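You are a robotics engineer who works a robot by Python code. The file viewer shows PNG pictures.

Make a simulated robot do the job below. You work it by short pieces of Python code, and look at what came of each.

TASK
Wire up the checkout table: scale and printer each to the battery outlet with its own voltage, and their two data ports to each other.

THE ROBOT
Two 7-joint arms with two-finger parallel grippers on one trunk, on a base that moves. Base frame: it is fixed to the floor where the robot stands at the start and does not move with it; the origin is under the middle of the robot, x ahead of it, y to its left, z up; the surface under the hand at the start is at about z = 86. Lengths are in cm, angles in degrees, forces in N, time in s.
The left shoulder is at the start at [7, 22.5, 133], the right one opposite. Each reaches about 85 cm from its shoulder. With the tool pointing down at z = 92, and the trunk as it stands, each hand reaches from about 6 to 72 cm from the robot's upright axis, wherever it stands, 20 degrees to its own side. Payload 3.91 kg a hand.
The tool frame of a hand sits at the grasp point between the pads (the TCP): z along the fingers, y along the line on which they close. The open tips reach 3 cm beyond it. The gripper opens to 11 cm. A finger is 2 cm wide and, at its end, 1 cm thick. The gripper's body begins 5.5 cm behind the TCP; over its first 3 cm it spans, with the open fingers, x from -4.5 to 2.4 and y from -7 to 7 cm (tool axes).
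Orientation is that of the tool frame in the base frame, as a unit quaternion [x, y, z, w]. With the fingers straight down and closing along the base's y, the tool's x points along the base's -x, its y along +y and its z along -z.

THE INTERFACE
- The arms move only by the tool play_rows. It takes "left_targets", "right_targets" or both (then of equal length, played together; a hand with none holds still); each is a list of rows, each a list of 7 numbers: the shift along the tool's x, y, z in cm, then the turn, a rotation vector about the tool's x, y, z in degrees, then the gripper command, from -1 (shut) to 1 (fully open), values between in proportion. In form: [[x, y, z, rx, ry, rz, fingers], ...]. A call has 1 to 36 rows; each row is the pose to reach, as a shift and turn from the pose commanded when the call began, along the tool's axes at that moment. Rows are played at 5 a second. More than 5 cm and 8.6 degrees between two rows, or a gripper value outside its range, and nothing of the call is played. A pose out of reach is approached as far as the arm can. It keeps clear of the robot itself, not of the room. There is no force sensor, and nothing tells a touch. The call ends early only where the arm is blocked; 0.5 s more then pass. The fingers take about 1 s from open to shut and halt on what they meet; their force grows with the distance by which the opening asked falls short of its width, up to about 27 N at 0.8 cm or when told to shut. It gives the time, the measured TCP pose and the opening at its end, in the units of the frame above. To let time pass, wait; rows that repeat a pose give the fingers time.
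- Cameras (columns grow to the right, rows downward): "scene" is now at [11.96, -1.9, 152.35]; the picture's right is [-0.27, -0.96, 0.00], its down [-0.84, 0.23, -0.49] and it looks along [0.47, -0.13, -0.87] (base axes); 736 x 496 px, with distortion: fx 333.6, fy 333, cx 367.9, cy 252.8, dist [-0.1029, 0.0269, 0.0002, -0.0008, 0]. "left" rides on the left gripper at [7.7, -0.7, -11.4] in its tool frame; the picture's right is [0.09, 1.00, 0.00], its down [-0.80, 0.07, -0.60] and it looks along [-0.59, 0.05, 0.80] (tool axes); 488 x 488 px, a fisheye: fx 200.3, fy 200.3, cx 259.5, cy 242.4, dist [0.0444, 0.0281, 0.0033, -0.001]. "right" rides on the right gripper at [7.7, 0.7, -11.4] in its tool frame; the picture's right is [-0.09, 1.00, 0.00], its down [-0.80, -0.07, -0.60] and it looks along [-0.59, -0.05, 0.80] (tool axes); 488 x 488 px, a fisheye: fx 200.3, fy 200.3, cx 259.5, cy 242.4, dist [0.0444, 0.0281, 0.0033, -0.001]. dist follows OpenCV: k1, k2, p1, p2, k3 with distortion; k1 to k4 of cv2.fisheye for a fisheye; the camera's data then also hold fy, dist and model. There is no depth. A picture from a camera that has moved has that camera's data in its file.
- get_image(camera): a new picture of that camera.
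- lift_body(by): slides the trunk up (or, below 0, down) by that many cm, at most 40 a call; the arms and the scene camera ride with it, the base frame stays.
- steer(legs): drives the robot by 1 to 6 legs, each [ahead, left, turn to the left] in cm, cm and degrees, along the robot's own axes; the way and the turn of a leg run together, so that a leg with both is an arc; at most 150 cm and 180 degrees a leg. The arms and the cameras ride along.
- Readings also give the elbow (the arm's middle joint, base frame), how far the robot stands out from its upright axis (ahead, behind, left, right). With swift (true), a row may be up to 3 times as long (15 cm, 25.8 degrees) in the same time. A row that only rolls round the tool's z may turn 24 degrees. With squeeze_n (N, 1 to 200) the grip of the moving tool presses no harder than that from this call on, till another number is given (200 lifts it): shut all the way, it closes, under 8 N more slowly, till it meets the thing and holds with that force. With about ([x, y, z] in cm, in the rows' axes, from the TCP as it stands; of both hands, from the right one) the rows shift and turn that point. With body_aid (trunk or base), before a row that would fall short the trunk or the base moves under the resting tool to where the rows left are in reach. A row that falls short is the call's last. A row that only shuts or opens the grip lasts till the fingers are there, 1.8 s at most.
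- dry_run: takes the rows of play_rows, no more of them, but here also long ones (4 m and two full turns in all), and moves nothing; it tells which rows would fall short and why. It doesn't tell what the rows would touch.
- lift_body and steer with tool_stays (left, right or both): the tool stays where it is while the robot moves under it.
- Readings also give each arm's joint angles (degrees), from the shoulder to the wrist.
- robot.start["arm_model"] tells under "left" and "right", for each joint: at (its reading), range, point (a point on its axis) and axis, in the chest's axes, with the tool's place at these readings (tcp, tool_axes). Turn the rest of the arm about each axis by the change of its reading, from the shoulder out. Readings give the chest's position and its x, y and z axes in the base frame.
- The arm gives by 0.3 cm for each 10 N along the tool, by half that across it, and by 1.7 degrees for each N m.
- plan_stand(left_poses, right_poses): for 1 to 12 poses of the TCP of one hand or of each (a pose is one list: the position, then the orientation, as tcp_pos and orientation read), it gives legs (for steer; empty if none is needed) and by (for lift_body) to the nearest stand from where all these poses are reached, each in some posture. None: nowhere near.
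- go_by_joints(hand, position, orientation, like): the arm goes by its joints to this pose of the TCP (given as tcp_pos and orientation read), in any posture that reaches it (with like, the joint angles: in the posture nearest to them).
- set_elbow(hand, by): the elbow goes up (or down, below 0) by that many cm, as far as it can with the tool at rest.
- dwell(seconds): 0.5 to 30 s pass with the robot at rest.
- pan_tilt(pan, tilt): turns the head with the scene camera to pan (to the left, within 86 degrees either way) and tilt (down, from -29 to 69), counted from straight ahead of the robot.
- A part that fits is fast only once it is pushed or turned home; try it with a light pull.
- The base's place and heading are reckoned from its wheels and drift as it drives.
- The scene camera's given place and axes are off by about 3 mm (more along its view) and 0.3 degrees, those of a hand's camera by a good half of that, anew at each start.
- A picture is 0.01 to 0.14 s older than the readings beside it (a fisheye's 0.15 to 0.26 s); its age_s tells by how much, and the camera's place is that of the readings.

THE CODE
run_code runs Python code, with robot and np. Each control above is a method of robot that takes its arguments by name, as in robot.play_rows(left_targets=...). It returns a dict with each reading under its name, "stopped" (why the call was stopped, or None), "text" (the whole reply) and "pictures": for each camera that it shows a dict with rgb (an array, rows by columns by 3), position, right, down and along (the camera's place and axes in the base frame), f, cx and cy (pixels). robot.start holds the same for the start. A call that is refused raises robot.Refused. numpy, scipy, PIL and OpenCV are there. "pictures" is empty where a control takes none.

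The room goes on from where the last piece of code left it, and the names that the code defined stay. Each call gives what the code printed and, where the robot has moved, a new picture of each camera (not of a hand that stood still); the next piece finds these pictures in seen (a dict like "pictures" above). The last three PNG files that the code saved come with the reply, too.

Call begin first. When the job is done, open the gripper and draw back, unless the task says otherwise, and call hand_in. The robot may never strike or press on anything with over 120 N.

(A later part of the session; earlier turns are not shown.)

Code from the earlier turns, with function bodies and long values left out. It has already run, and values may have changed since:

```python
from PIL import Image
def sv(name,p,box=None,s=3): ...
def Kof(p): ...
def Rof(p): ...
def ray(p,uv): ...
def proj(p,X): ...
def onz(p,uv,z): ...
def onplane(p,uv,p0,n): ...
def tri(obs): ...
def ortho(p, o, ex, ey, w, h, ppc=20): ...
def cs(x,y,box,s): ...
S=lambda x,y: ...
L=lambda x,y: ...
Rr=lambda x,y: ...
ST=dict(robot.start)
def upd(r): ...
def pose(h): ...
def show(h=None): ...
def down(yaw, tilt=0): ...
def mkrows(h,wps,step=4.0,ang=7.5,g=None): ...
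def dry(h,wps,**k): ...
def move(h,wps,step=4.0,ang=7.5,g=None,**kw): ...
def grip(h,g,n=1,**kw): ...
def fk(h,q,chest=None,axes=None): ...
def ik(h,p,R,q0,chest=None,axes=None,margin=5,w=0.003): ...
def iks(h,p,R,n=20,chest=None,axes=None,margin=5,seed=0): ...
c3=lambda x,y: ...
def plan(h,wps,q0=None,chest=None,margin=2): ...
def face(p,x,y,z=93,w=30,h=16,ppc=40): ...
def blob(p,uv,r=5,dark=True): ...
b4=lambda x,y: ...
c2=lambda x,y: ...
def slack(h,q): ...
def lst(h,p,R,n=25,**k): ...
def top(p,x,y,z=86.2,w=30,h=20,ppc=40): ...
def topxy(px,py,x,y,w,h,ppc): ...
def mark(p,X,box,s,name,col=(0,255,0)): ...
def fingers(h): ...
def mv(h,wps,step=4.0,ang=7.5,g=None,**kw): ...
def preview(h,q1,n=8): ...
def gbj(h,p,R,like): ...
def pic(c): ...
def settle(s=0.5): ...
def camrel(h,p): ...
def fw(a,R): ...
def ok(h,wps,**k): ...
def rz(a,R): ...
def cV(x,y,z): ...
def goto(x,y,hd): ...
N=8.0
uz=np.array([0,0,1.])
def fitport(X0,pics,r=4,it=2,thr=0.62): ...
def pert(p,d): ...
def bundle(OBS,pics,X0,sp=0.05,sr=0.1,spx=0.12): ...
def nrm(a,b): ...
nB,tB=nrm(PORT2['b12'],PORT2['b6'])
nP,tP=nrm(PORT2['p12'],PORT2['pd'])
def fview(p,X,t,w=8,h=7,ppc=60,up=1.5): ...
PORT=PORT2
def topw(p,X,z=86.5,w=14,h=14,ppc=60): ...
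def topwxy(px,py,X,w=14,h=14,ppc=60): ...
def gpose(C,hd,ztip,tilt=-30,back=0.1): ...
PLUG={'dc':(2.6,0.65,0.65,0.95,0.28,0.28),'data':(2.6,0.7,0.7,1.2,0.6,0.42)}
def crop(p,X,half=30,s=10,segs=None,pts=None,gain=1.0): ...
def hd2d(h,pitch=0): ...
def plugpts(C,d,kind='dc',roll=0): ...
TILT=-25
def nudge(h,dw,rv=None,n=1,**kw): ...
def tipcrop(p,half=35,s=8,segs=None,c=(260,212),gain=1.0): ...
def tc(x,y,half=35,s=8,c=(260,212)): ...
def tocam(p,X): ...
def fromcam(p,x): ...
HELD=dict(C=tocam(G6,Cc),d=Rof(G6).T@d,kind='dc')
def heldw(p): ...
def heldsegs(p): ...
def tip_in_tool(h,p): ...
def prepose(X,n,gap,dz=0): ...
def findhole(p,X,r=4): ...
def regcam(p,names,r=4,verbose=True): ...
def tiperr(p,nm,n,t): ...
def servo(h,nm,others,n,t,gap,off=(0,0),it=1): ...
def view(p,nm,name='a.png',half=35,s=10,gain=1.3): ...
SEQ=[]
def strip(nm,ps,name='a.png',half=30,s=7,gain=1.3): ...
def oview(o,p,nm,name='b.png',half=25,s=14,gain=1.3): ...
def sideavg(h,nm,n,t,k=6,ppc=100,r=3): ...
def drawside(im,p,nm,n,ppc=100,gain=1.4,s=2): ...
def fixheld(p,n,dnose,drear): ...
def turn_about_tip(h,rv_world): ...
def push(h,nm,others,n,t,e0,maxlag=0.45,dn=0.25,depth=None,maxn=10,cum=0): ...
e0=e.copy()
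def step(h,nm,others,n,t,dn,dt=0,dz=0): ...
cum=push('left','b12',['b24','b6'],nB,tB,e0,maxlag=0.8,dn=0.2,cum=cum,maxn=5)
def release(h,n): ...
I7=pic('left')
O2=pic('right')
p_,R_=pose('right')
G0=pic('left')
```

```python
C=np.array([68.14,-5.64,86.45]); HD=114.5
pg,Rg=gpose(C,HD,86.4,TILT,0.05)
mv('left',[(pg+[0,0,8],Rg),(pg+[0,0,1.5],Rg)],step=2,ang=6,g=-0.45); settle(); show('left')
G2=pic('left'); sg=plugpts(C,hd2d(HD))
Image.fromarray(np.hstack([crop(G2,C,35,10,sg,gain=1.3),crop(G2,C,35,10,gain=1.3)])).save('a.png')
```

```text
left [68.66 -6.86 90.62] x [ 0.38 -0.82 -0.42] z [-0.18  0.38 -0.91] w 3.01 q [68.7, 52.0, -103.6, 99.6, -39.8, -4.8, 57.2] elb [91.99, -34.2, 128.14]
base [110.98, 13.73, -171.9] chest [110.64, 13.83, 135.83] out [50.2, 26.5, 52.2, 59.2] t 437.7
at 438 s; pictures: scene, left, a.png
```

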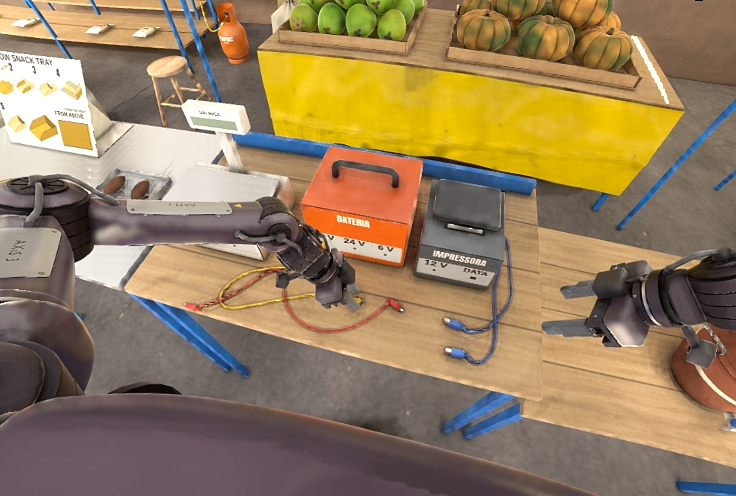

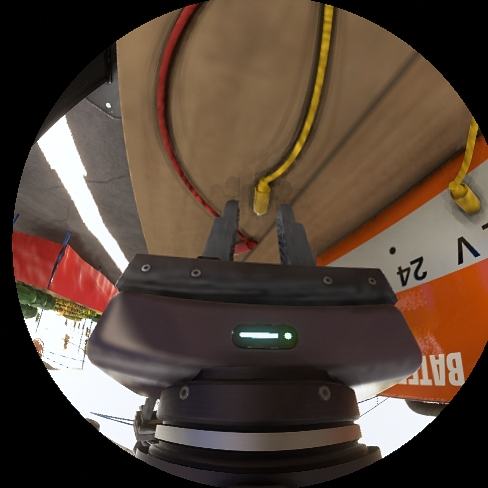

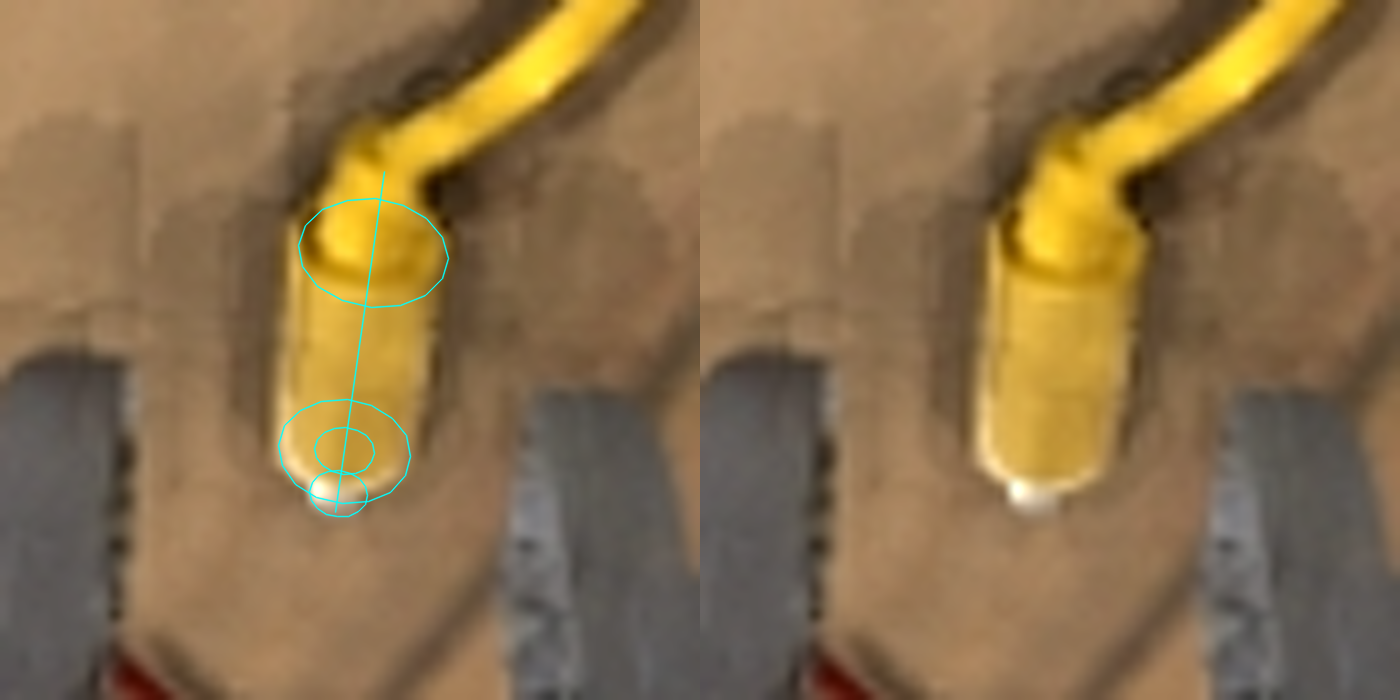

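```python
def grasp(h,zt,dxy=(0,0)):
    z=pose(h)[0][2]; nudge(h,[dxy[0],dxy[1],zt+0.25-z],n=3); z=pose(h)[0][2]; print('z',z)
    nudge(h,[0,0,-0.25]); print('z',pose(h)[0][2])
    grip(h,-1,2); settle(); show(h); Ga=pic(h)
    nudge(h,[0,0,4],n=3); Gb=pic(h); print(ST[h+'_grip_width']); return Ga,Gb
G6,G7=grasp('left',89.05,(0.05,0.02))
Image.fromarray(np.hstack([tipcrop(G6,25,11,gain=1.4),tipcrop(G7,25,11,heldsegs(G7),gain=1.4),tipcrop(G7,25,11,gain=1.4)])).save('a.png')
```

```text
z 89.33
z 89.1
left [68.81 -6.96 89.1 ] x [ 0.38 -0.82 -0.42] z [-0.18  0.38 -0.91] w 1.11 q [67.1, 51.0, -104.0, 97.6, -38.2, -4.9, 55.9] elb [92.11, -34.0, 127.38]
base [110.98, 13.73, -171.9] chest [110.74, 13.85, 135.81] out [50.1, 26.5, 51.9, 59.2] t 441.7
1.11
at 444 s; pictures: scene, left, a.png
```

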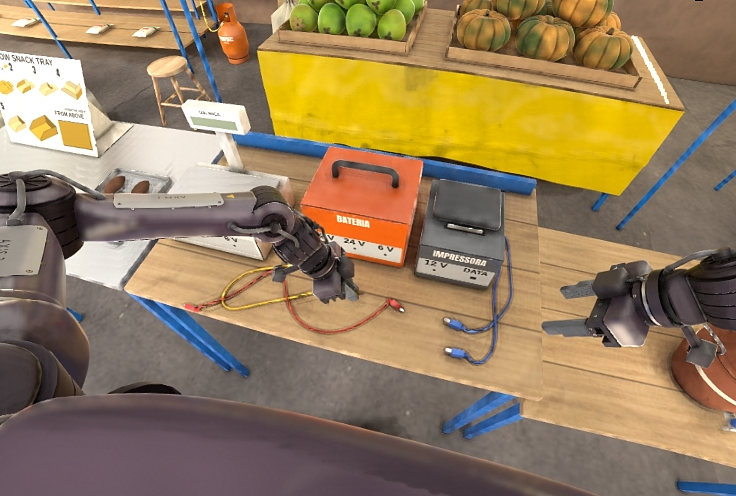

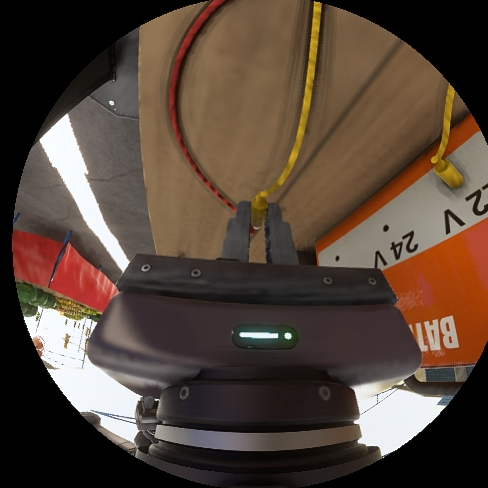

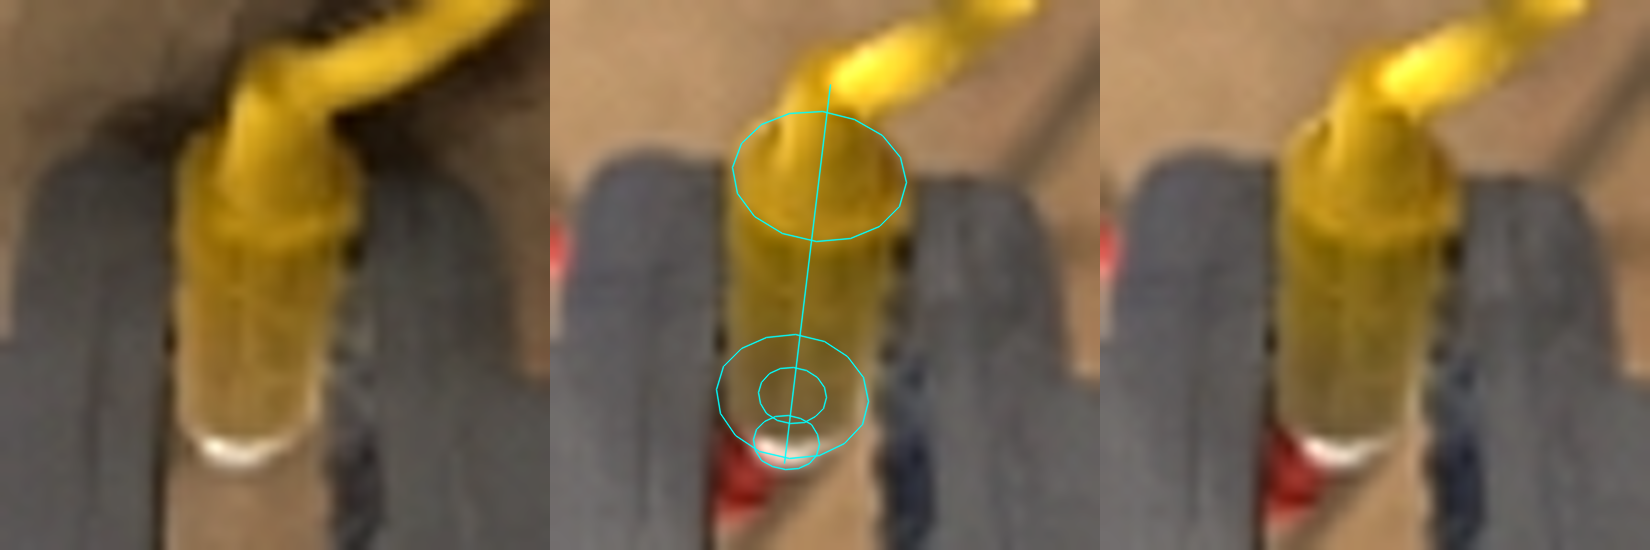

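```python
TT,TD=tip_in_tool('left',G7); print(TT,TD)
def prepose(X,n,gap,dz=0,tilt=None):
    R=down(np.degrees(np.arctan2(n[1],n[0])),TILT if tilt is None else tilt); return X+n*gap+uz*dz-R.apply(TT),R
pp,Rp=prepose(PORT['p12'],nP,2.0,tilt=-24)
w=[([74,0,95],down(-50,TILT)),([74,9,95],down(-20,TILT)),(pp+nP*4+uz*1.5,Rp),(pp,Rp)]
print(ok('left',w)); mv('left',w,step=1.5,ang=5); settle(); show('left')
I1=regcam(pic('left'),['p12','pd','b6']); tiperr(I1,'p12',nP,tP); view(I1,'p12')
```

```text
[-2.05 -0.26  3.9 ] [-0.92 -0.01  0.39]
every row is in reach
left [61.19  9.4  93.16] x [ 0.9   0.13 -0.41] z [-0.41 -0.06 -0.91] w 1.11 q [60.6, 11.5, -86.4, 80.9, -67.7, -49.8, 147.5] elb [81.98, -16.74, 121.56]
base [110.98, 13.73, -171.9] chest [110.62, 14.09, 135.72] out [52.3, 26.5, 32.7, 59.4] t 449.7
   p12 [-0.05  0.33] 0.93 0.1 True
   pd [0.06 0.25] 0.96 0.09 True
   b6 [-0.2   0.41] 0.98 0.04 True
gap 2.15  side -0.00  up 0.06 | yaw 0.4 pitch 1.1
at 450 s; pictures: scene, left, a.png
```

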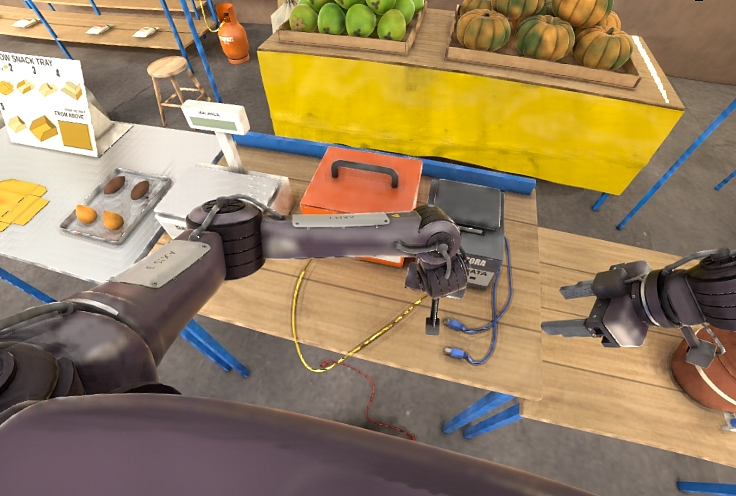

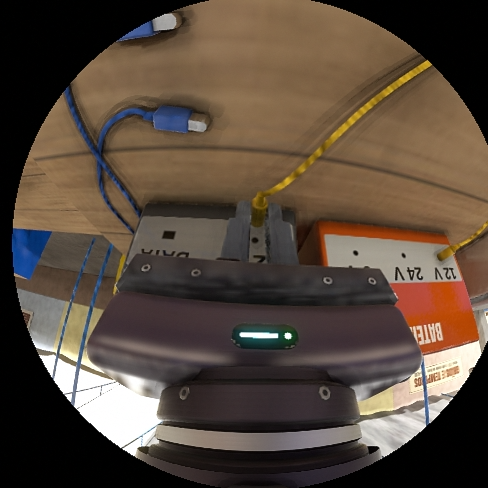

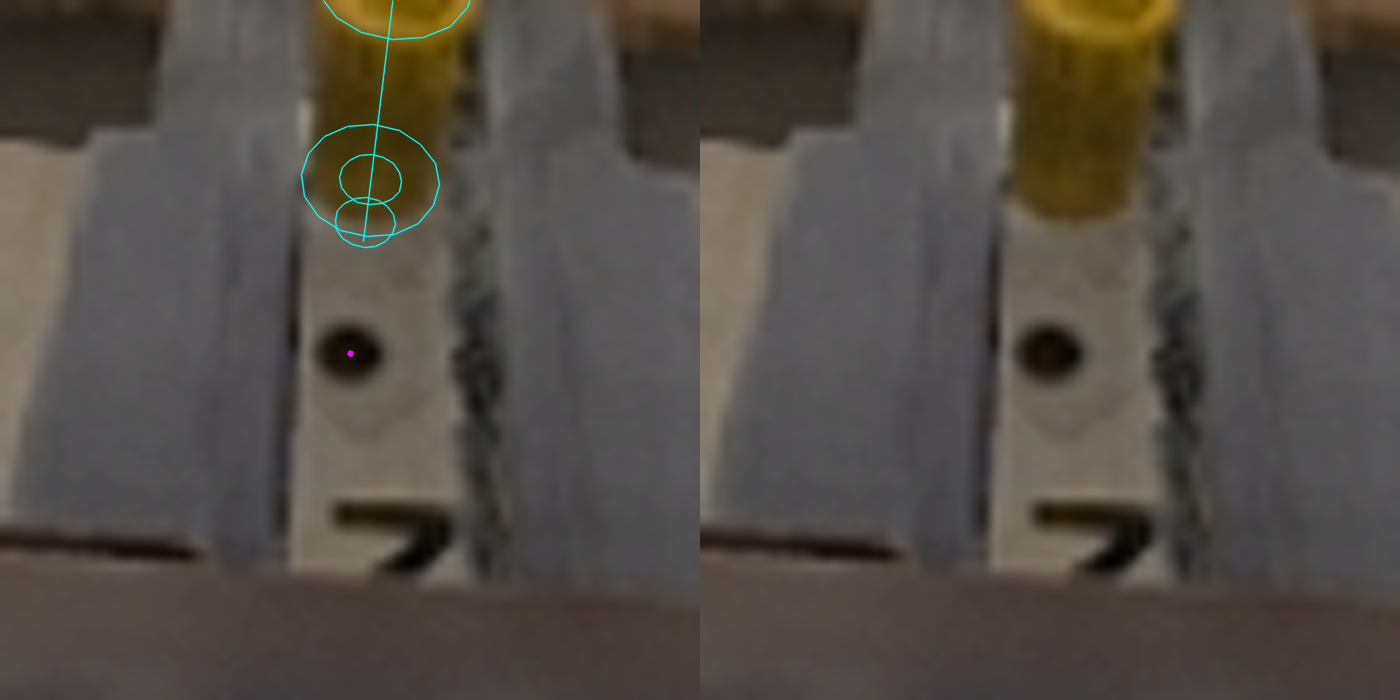

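```python
PS=pic('scene'); sv('b.png',PS,(270,320,470,470),6)
I2,e=servo('left','p12',['pd','b6'],nP,tP,0.8)
I3,e=servo('left','p12',['pd','b6'],nP,tP,0.4)
view(I3,'p12')
```

```text
p12 [-0.04  0.33] 0.94 0.11 True
   pd [0.05 0.24] 0.97 0.1 True
   b6 [-0.21  0.4 ] 0.98 0.03 True
gap 2.15  side -0.00  up 0.06 | yaw 0.4 pitch 1.1
   p12 [-0.47 -1.04] 0.79 0.08 True
   pd [-0.04 -0.9 ] 0.98 0.1 True
   b6 [-0.61 -0.75] 0.98 0.06 True
gap 0.76  side -0.03  up -0.06 | yaw 0.3 pitch 1.2
   p12 [-0.48 -1.06] 0.77 0.06 True
   pd [-0.03 -0.9 ] 0.98 0.09 True
   b6 [-0.6  -0.75] 0.99 0.05 True
gap 0.76  side -0.03  up -0.06 | yaw 0.3 pitch 1.2
   p12 [-0.09 -1.11] 0.6 0.03 True
   pd [-0.85 -1.15] 0.97 0.07 True
   b6 [ 0.61 -0.99] 0.98 0.04 True
gap 0.46  side 0.00  up 0.03 | yaw 0.3 pitch 1.3
at 452 s; pictures: scene, left, b.png, a.png
```

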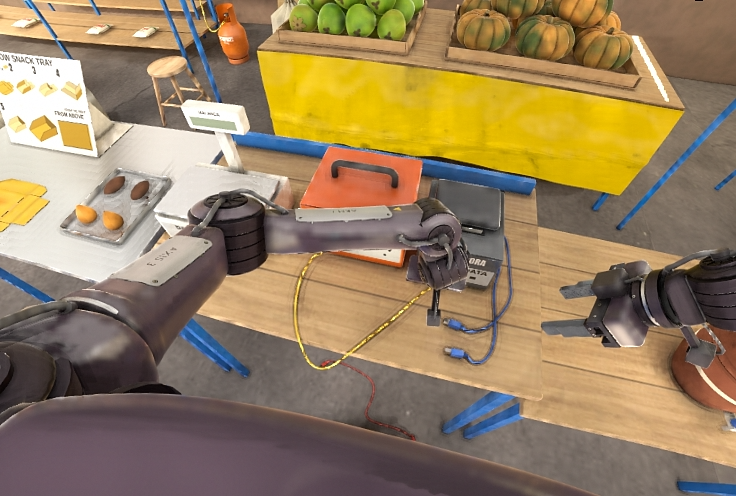

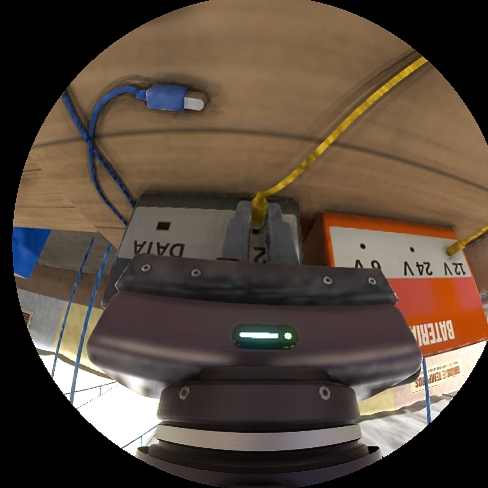

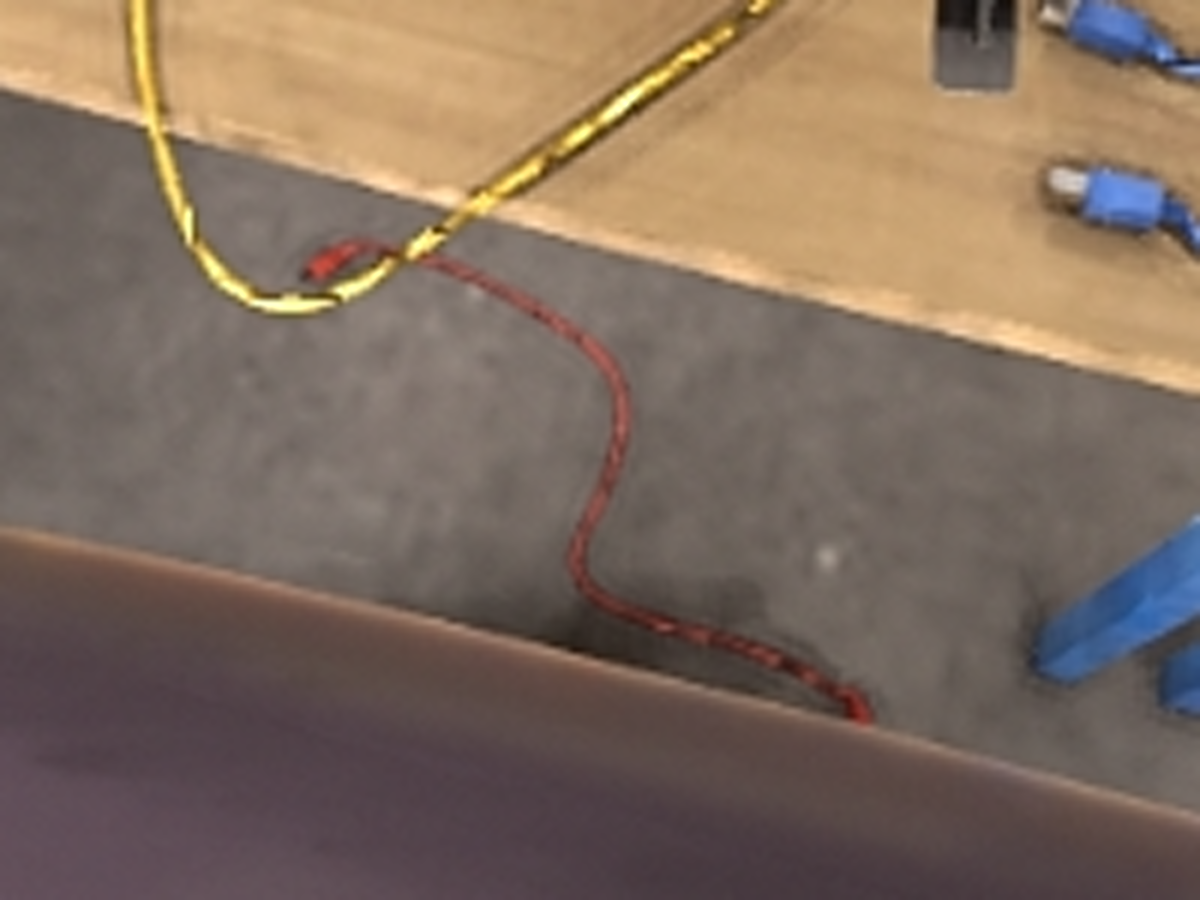

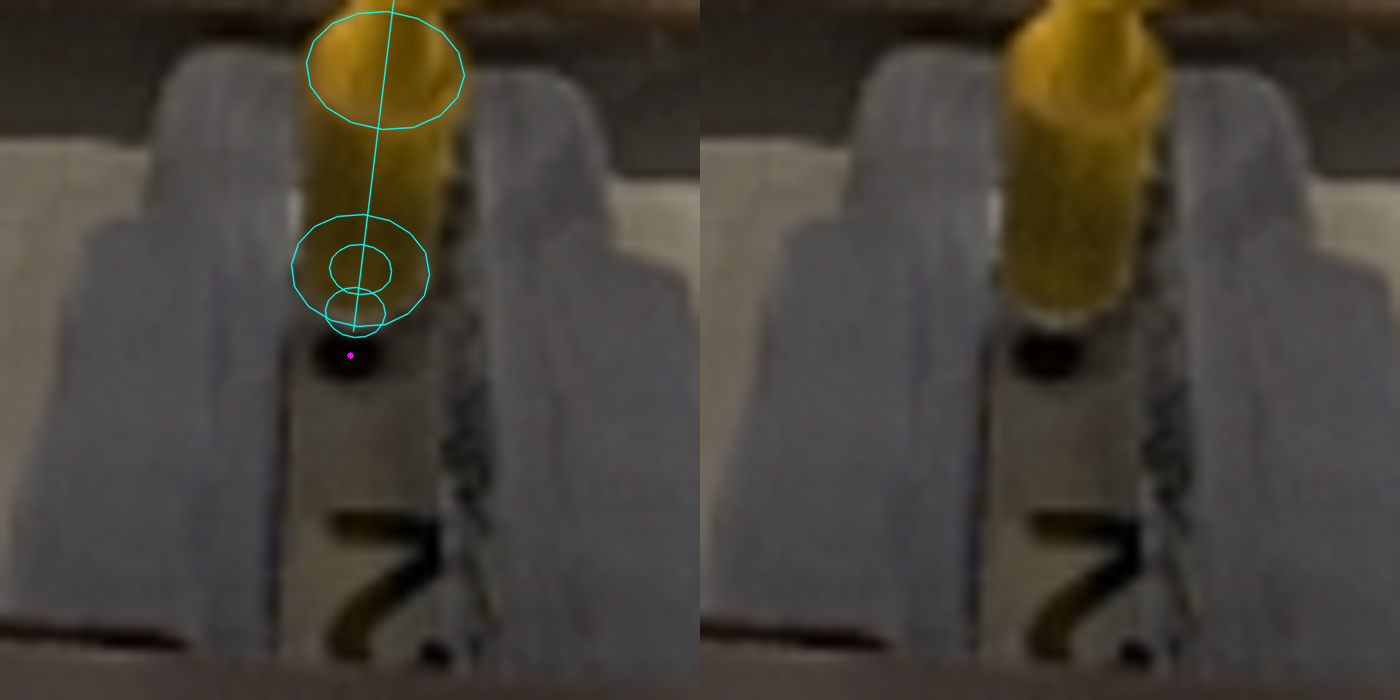

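```python
def step(h,nm,others,n,t,dn,dt=0,dz=0,watch=()):
    nudge(h,-n*dn+t*dt+uz*dz,n=1 if abs(dn)<0.5 else 2); raw=pic(h); p=regcam(raw,others,verbose=False) if others else raw; e=tiperr(p,nm,n,t); SEQ.append(p)
    print('     resid',{k:np.round(blob(p,proj(p,PORT[k]),8 if k in('pd','sd') else 4)-proj(p,PORT[k]),1) for k in list(others)+list(watch)},ST['chest position'])
    return p,e
def push(h,nm,others,n,t,e0,maxlag=0.45,dn=0.25,maxn=10,cum=0,watch=(),stopdeep=True):
    tl=PLUG[HELD['kind']][3]
    for i in range(maxn):
        p,e=step(h,nm,others,n,t,dn,watch=watch); cum+=dn; lag=cum-(e0[0]-e[0]); print('     cum %.2f lag %.2f'%(cum,lag),pose(h)[0],ST[h+'_grip_width'])
        if lag>maxlag or (stopdeep and e[0]<-(tl-0.1)): break
    return cum
e0=e.copy(); cum=push('left','p12',['b6','b24'],nP,tP,e0,maxlag=0.7,dn=0.25,maxn=8,watch=['pd'])
strip('p12',SEQ[-4:])
```

```text
gap 0.20  side 0.12  up 0.01 | yaw 0.4 pitch 1.2
     resid {'b6': array([0., 0.]), 'b24': array([ 0., -0.]), 'pd': array([-0. , -0.3])} [110.61, 14.09, 135.71]
     cum 0.25 lag -0.01 [59.09  9.22 93.08] 1.11
gap -0.16  side 0.04  up -0.07 | yaw 0.4 pitch 1.2
     resid {'b6': array([-0., -0.]), 'b24': array([0., 0.]), 'pd': array([ 0.4, -0.1])} [110.61, 14.08, 135.71]
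     cum 0.50 lag -0.12 [58.94  9.02 93.03] 1.11
gap -0.26  side 0.01  up 0.03 | yaw 0.4 pitch 1.2
     resid {'b6': array([0., 0.]), 'b24': array([0., 0.]), 'pd': array([-0.3,  0.2])} [110.65, 14.07, 135.71]
     cum 0.75 lag 0.03 [58.65  9.07 93.12] 1.11
gap -0.37  side 0.05  up 0.04 | yaw 0.4 pitch 1.1
     resid {'b6': array([-0.1, -0.1]), 'b24': array([0.1, 0. ]), 'pd': array([-0.7, -0. ])} [110.64, 13.92, 135.73]
     cum 1.00 lag 0.17 [58.63  8.96 93.04] 1.11
gap -0.46  side 0.05  up 0.05 | yaw 0.3 pitch 0.7
     resid {'b6': array([-0.1,  0. ]), 'b24': array([ 0.1, -0. ]), 'pd': array([-0.7,  0.1])} [110.75, 13.84, 135.74]
     cum 1.25 lag 0.33 [58.44  9.01 93.06] 1.11
gap -0.66  side 0.02  up 0.01 | yaw 0.4 pitch 0.6
     resid {'b6': array([-0., -0.]), 'b24': array([0., 0.]), 'pd': array([-0.1,  0.1])} [110.82, 13.86, 135.74]
     cum 1.50 lag 0.38 [58.32  8.9  93.07] 1.11
gap -0.76  side 0.00  up -0.01 | yaw 0.4 pitch 0.4
     resid {'b6': array([-0. , -0.1]), 'b24': array([0., 0.]), 'pd': array([ 0.2, -0.1])} [110.86, 14.01, 135.77]
     cum 1.75 lag 0.53 [58.1   8.87 93.14] 1.11
gap -1.13  side 0.03  up -0.00 | yaw 0.4 pitch 0.7
     resid {'b6': array([-0. , -0.1]), 'b24': array([0., 0.]), 'pd': array([-0.2, -0.2])} [110.81, 14.01, 135.77]
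     cum 2.00 lag 0.41 [57.71  8.92 93.02] 1.11
at 461 s; pictures: scene, left, a.png
```

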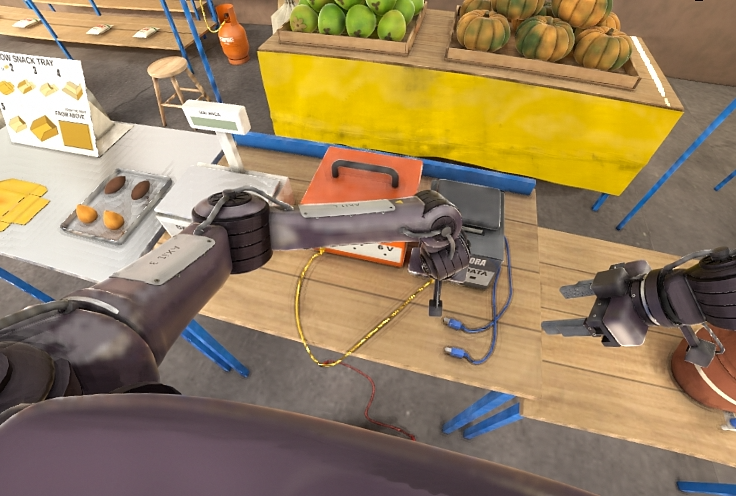

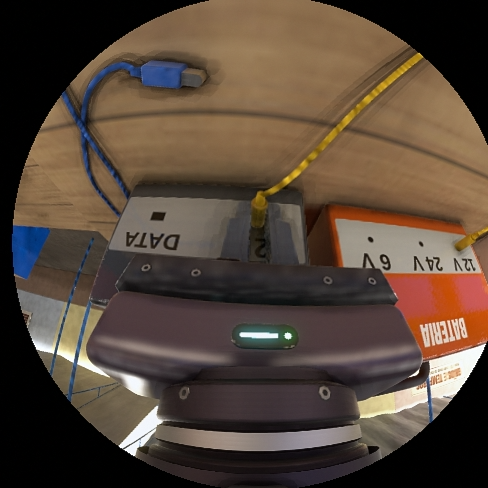

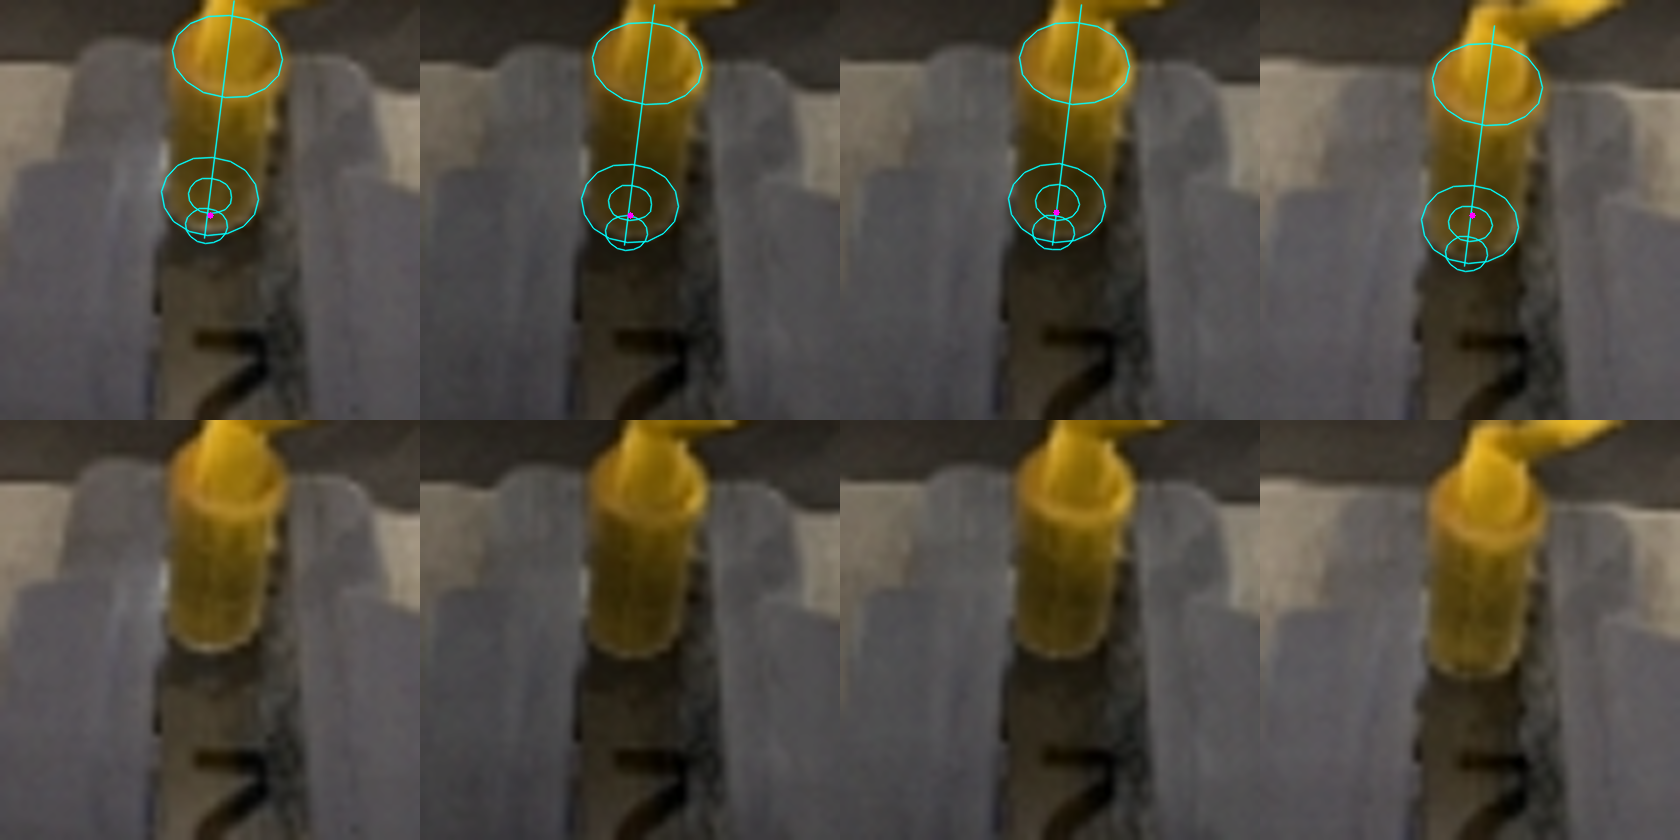

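```python
step('left','p12',['b6','b24'],nP,tP,0.2,watch=['pd'])
step('left','p12',['b6','b24'],nP,tP,-0.6,watch=['pd'])
step('left','p12',['b6','b24'],nP,tP,-0.25,watch=['pd'])
step('left','p12',['b6','b24'],nP,tP,0.3,watch=['pd'])
release('left',nP)
I7=pic('left')
mv('left',[(pose('left')[0]+nP*5+uz*5-tP*8,None)],step=2); settle(); I8=pic('left')
Image.fromarray(np.hstack([crop(I7,PORT['p12']+nB,30,12,gain=1.4),crop(I8,PORT['p12']+nB,25,14.4,gain=1.4)])).save('a.png')
```

```text
gap -1.20  side -0.02  up -0.04 | yaw 0.4 pitch 0.4
     resid {'b6': array([ 0.1, -0. ]), 'b24': array([-0.,  0.]), 'pd': array([ 0.7, -0.1])} [110.91, 14.01, 135.77]
gap -1.19  side -0.00  up -0.02 | yaw 0.2 pitch 1.1
     resid {'b6': array([-0.,  0.]), 'b24': array([ 0., -0.]), 'pd': array([0.4, 0.1])} [110.62, 13.89, 135.78]
gap -1.17  side 0.03  up 0.00 | yaw 0.1 pitch 1.3
     resid {'b6': array([-0.1,  0. ]), 'b24': array([ 0.1, -0. ]), 'pd': array([-0.1,  0.1])} [110.43, 14.0, 135.77]
gap -1.15  side 0.04  up 0.03 | yaw 0.3 pitch 1.0
     resid {'b6': array([-0.1,  0. ]), 'b24': array([ 0.1, -0. ]), 'pd': array([-0.4,  0.3])} [110.64, 13.91, 135.81]
at 470 s; pictures: scene, left, a.png
```

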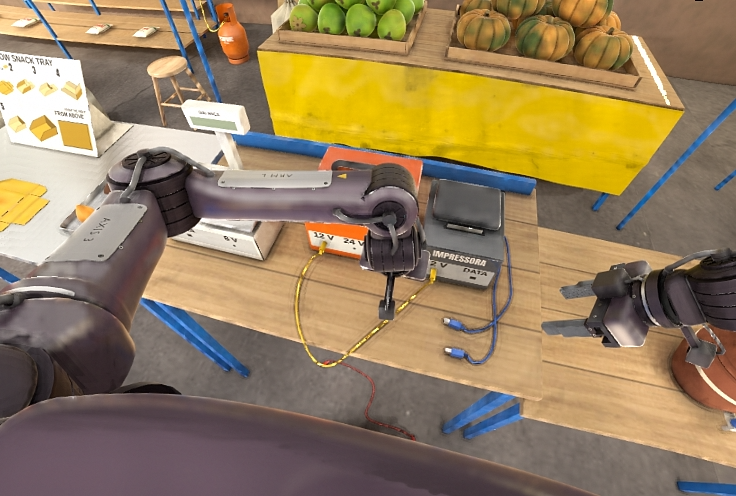

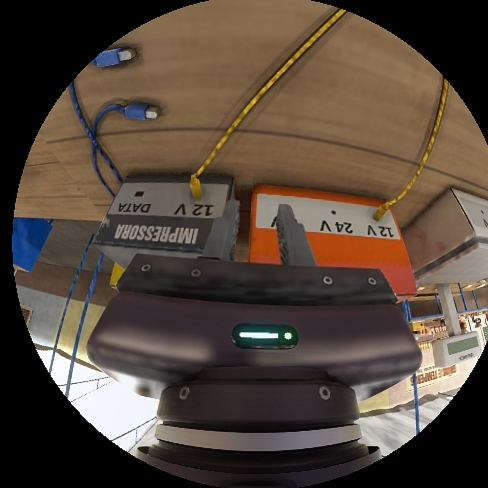

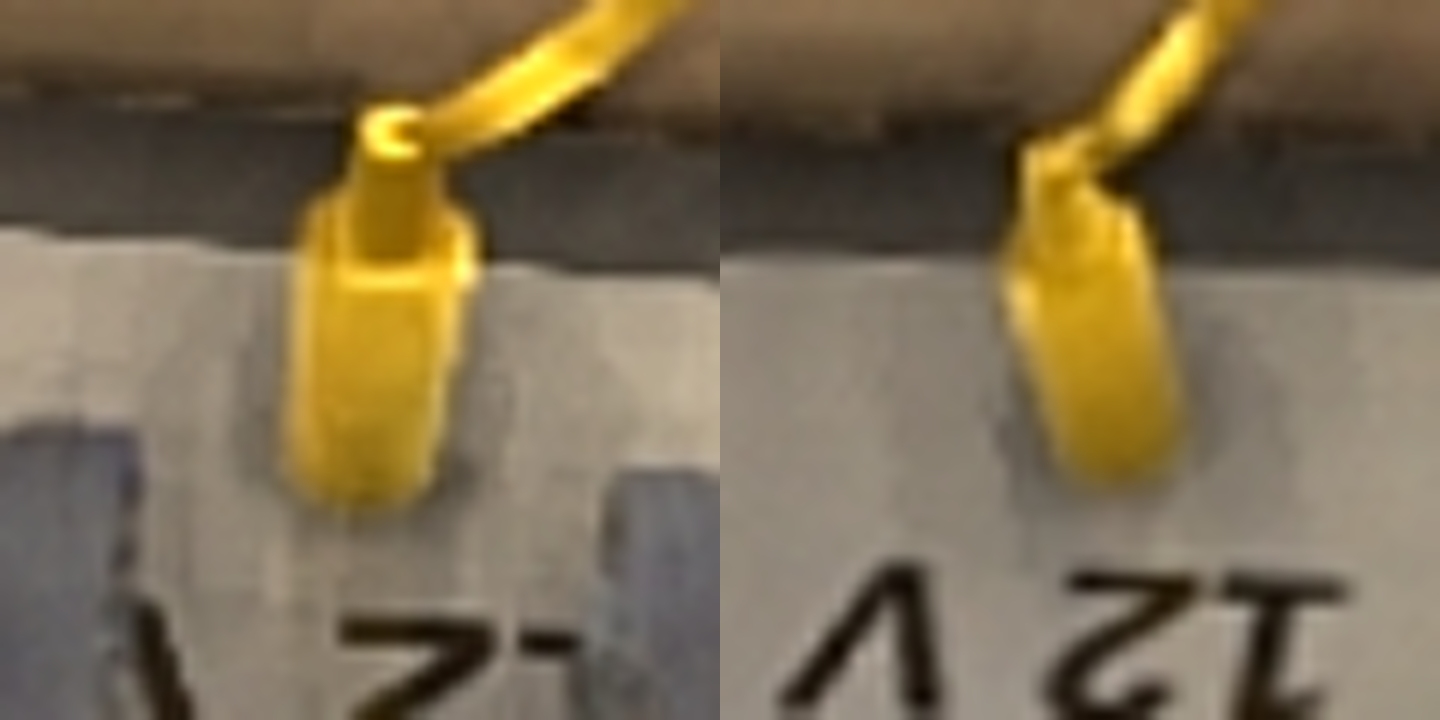

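```python
PS=pic('scene')
for uv in [(323,364),(372,385),(366,413),(414,438)]: print(onz(PS,uv,0.5))
w=[([72,-8,112],down(-15,-10)),([76,-12,122],down(-20,0))]
print(ok('left',w)); mv('left',w,step=3); settle(); show()
F1=pic('left'); F2=pic('right'); sv('a.png',F1,(60,0,460,260),3.5)
```

```text
[ 65.55 -26.73   0.5 ]
[65.43 -2.08  0.5 ]
[77.47  0.13  0.5 ]
[78.94 22.62  0.5 ]
every row is in reach
left [ 76.16 -11.94 121.95] x [ 0.94 -0.34 -0.  ] z [-0.    0.01 -1.  ] w 3.02 q [143.4, 49.3, -124.8, 127.2, -76.8, 30.7, 133.1] elb [96.88, -32.98, 151.81]
right [ 68.35  30.27 112.02] x [ 0.25  0.83 -0.5 ] z [-0.15 -0.48 -0.86] w 6.59 q [117.8, 84.3, -120.7, 130.2, -57.1, 9.9, 72.6] elb [92.17, 63.82, 137.13]
base [110.98, 13.73, -171.9] chest [110.75, 13.78, 135.81] out [44.9, 26.5, 51.7, 59.3] t 473.9
at 474 s; pictures: scene, left, a.png
```

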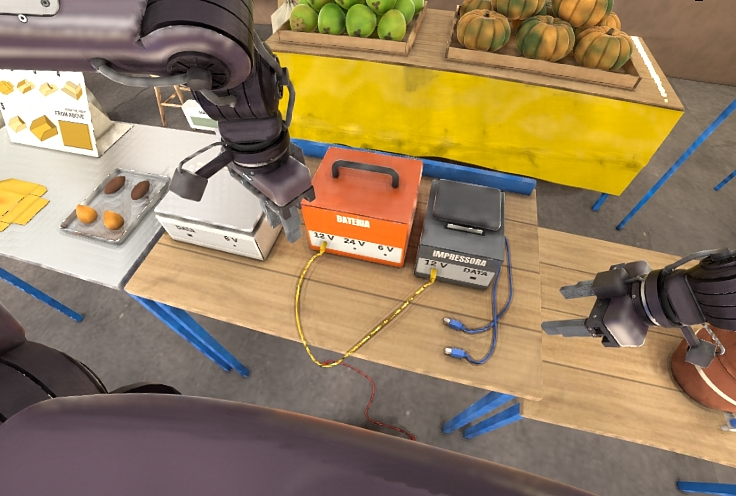

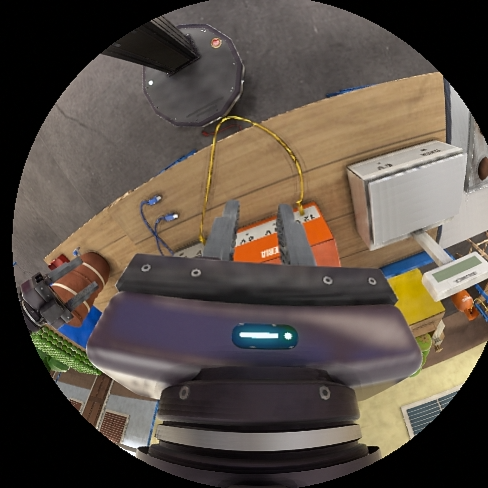

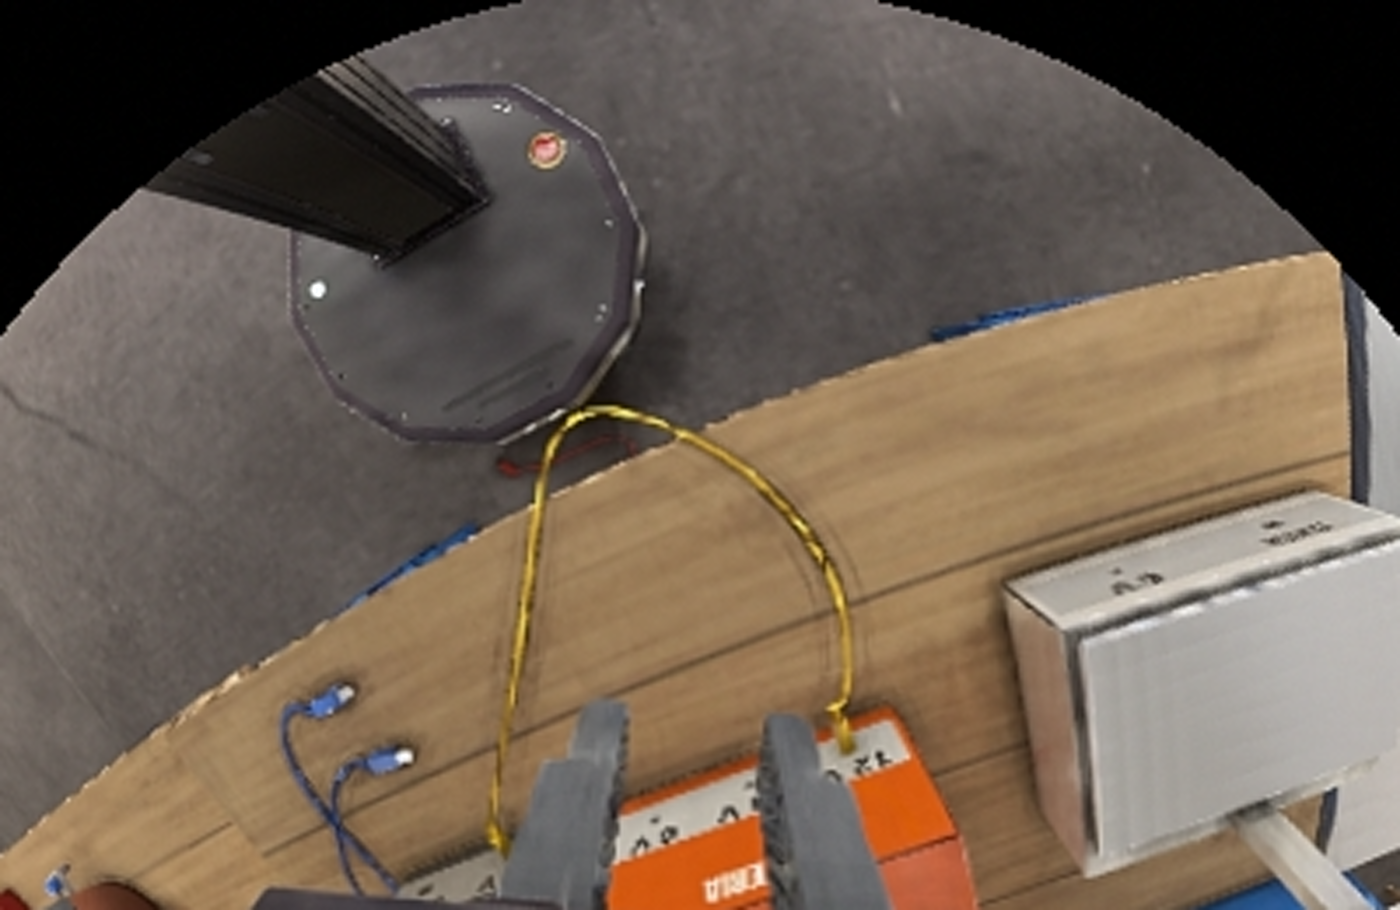

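```python
r=upd(robot.steer(legs=[[-42,0,0]])); upd(robot.pan_tilt(pan=0,tilt=62)); show()
PS=pic('scene'); sv('a.png',PS,(200,120,560,400),4)
```

```text
left [118.08  -5.93 121.89] x [ 0.94 -0.34 -0.  ] z [-0.  0. -1.] w 3.02 q [143.5, 49.5, -124.9, 127.3, -76.9, 30.7, 133.1] elb [139.2, -26.89, 151.81]
right [110.15  36.21 112.01] x [ 0.25  0.83 -0.5 ] z [-0.14 -0.48 -0.86] w 6.59 q [117.8, 84.3, -120.7, 130.2, -57.1, 9.9, 72.6] elb [134.17, 69.94, 137.02]
base [152.76, 20.15, -171.8] chest [152.5, 19.95, 135.83] out [44.9, 26.5, 51.7, 59.3] t 477.5
at 478 s; pictures: scene, right, left, a.png
```

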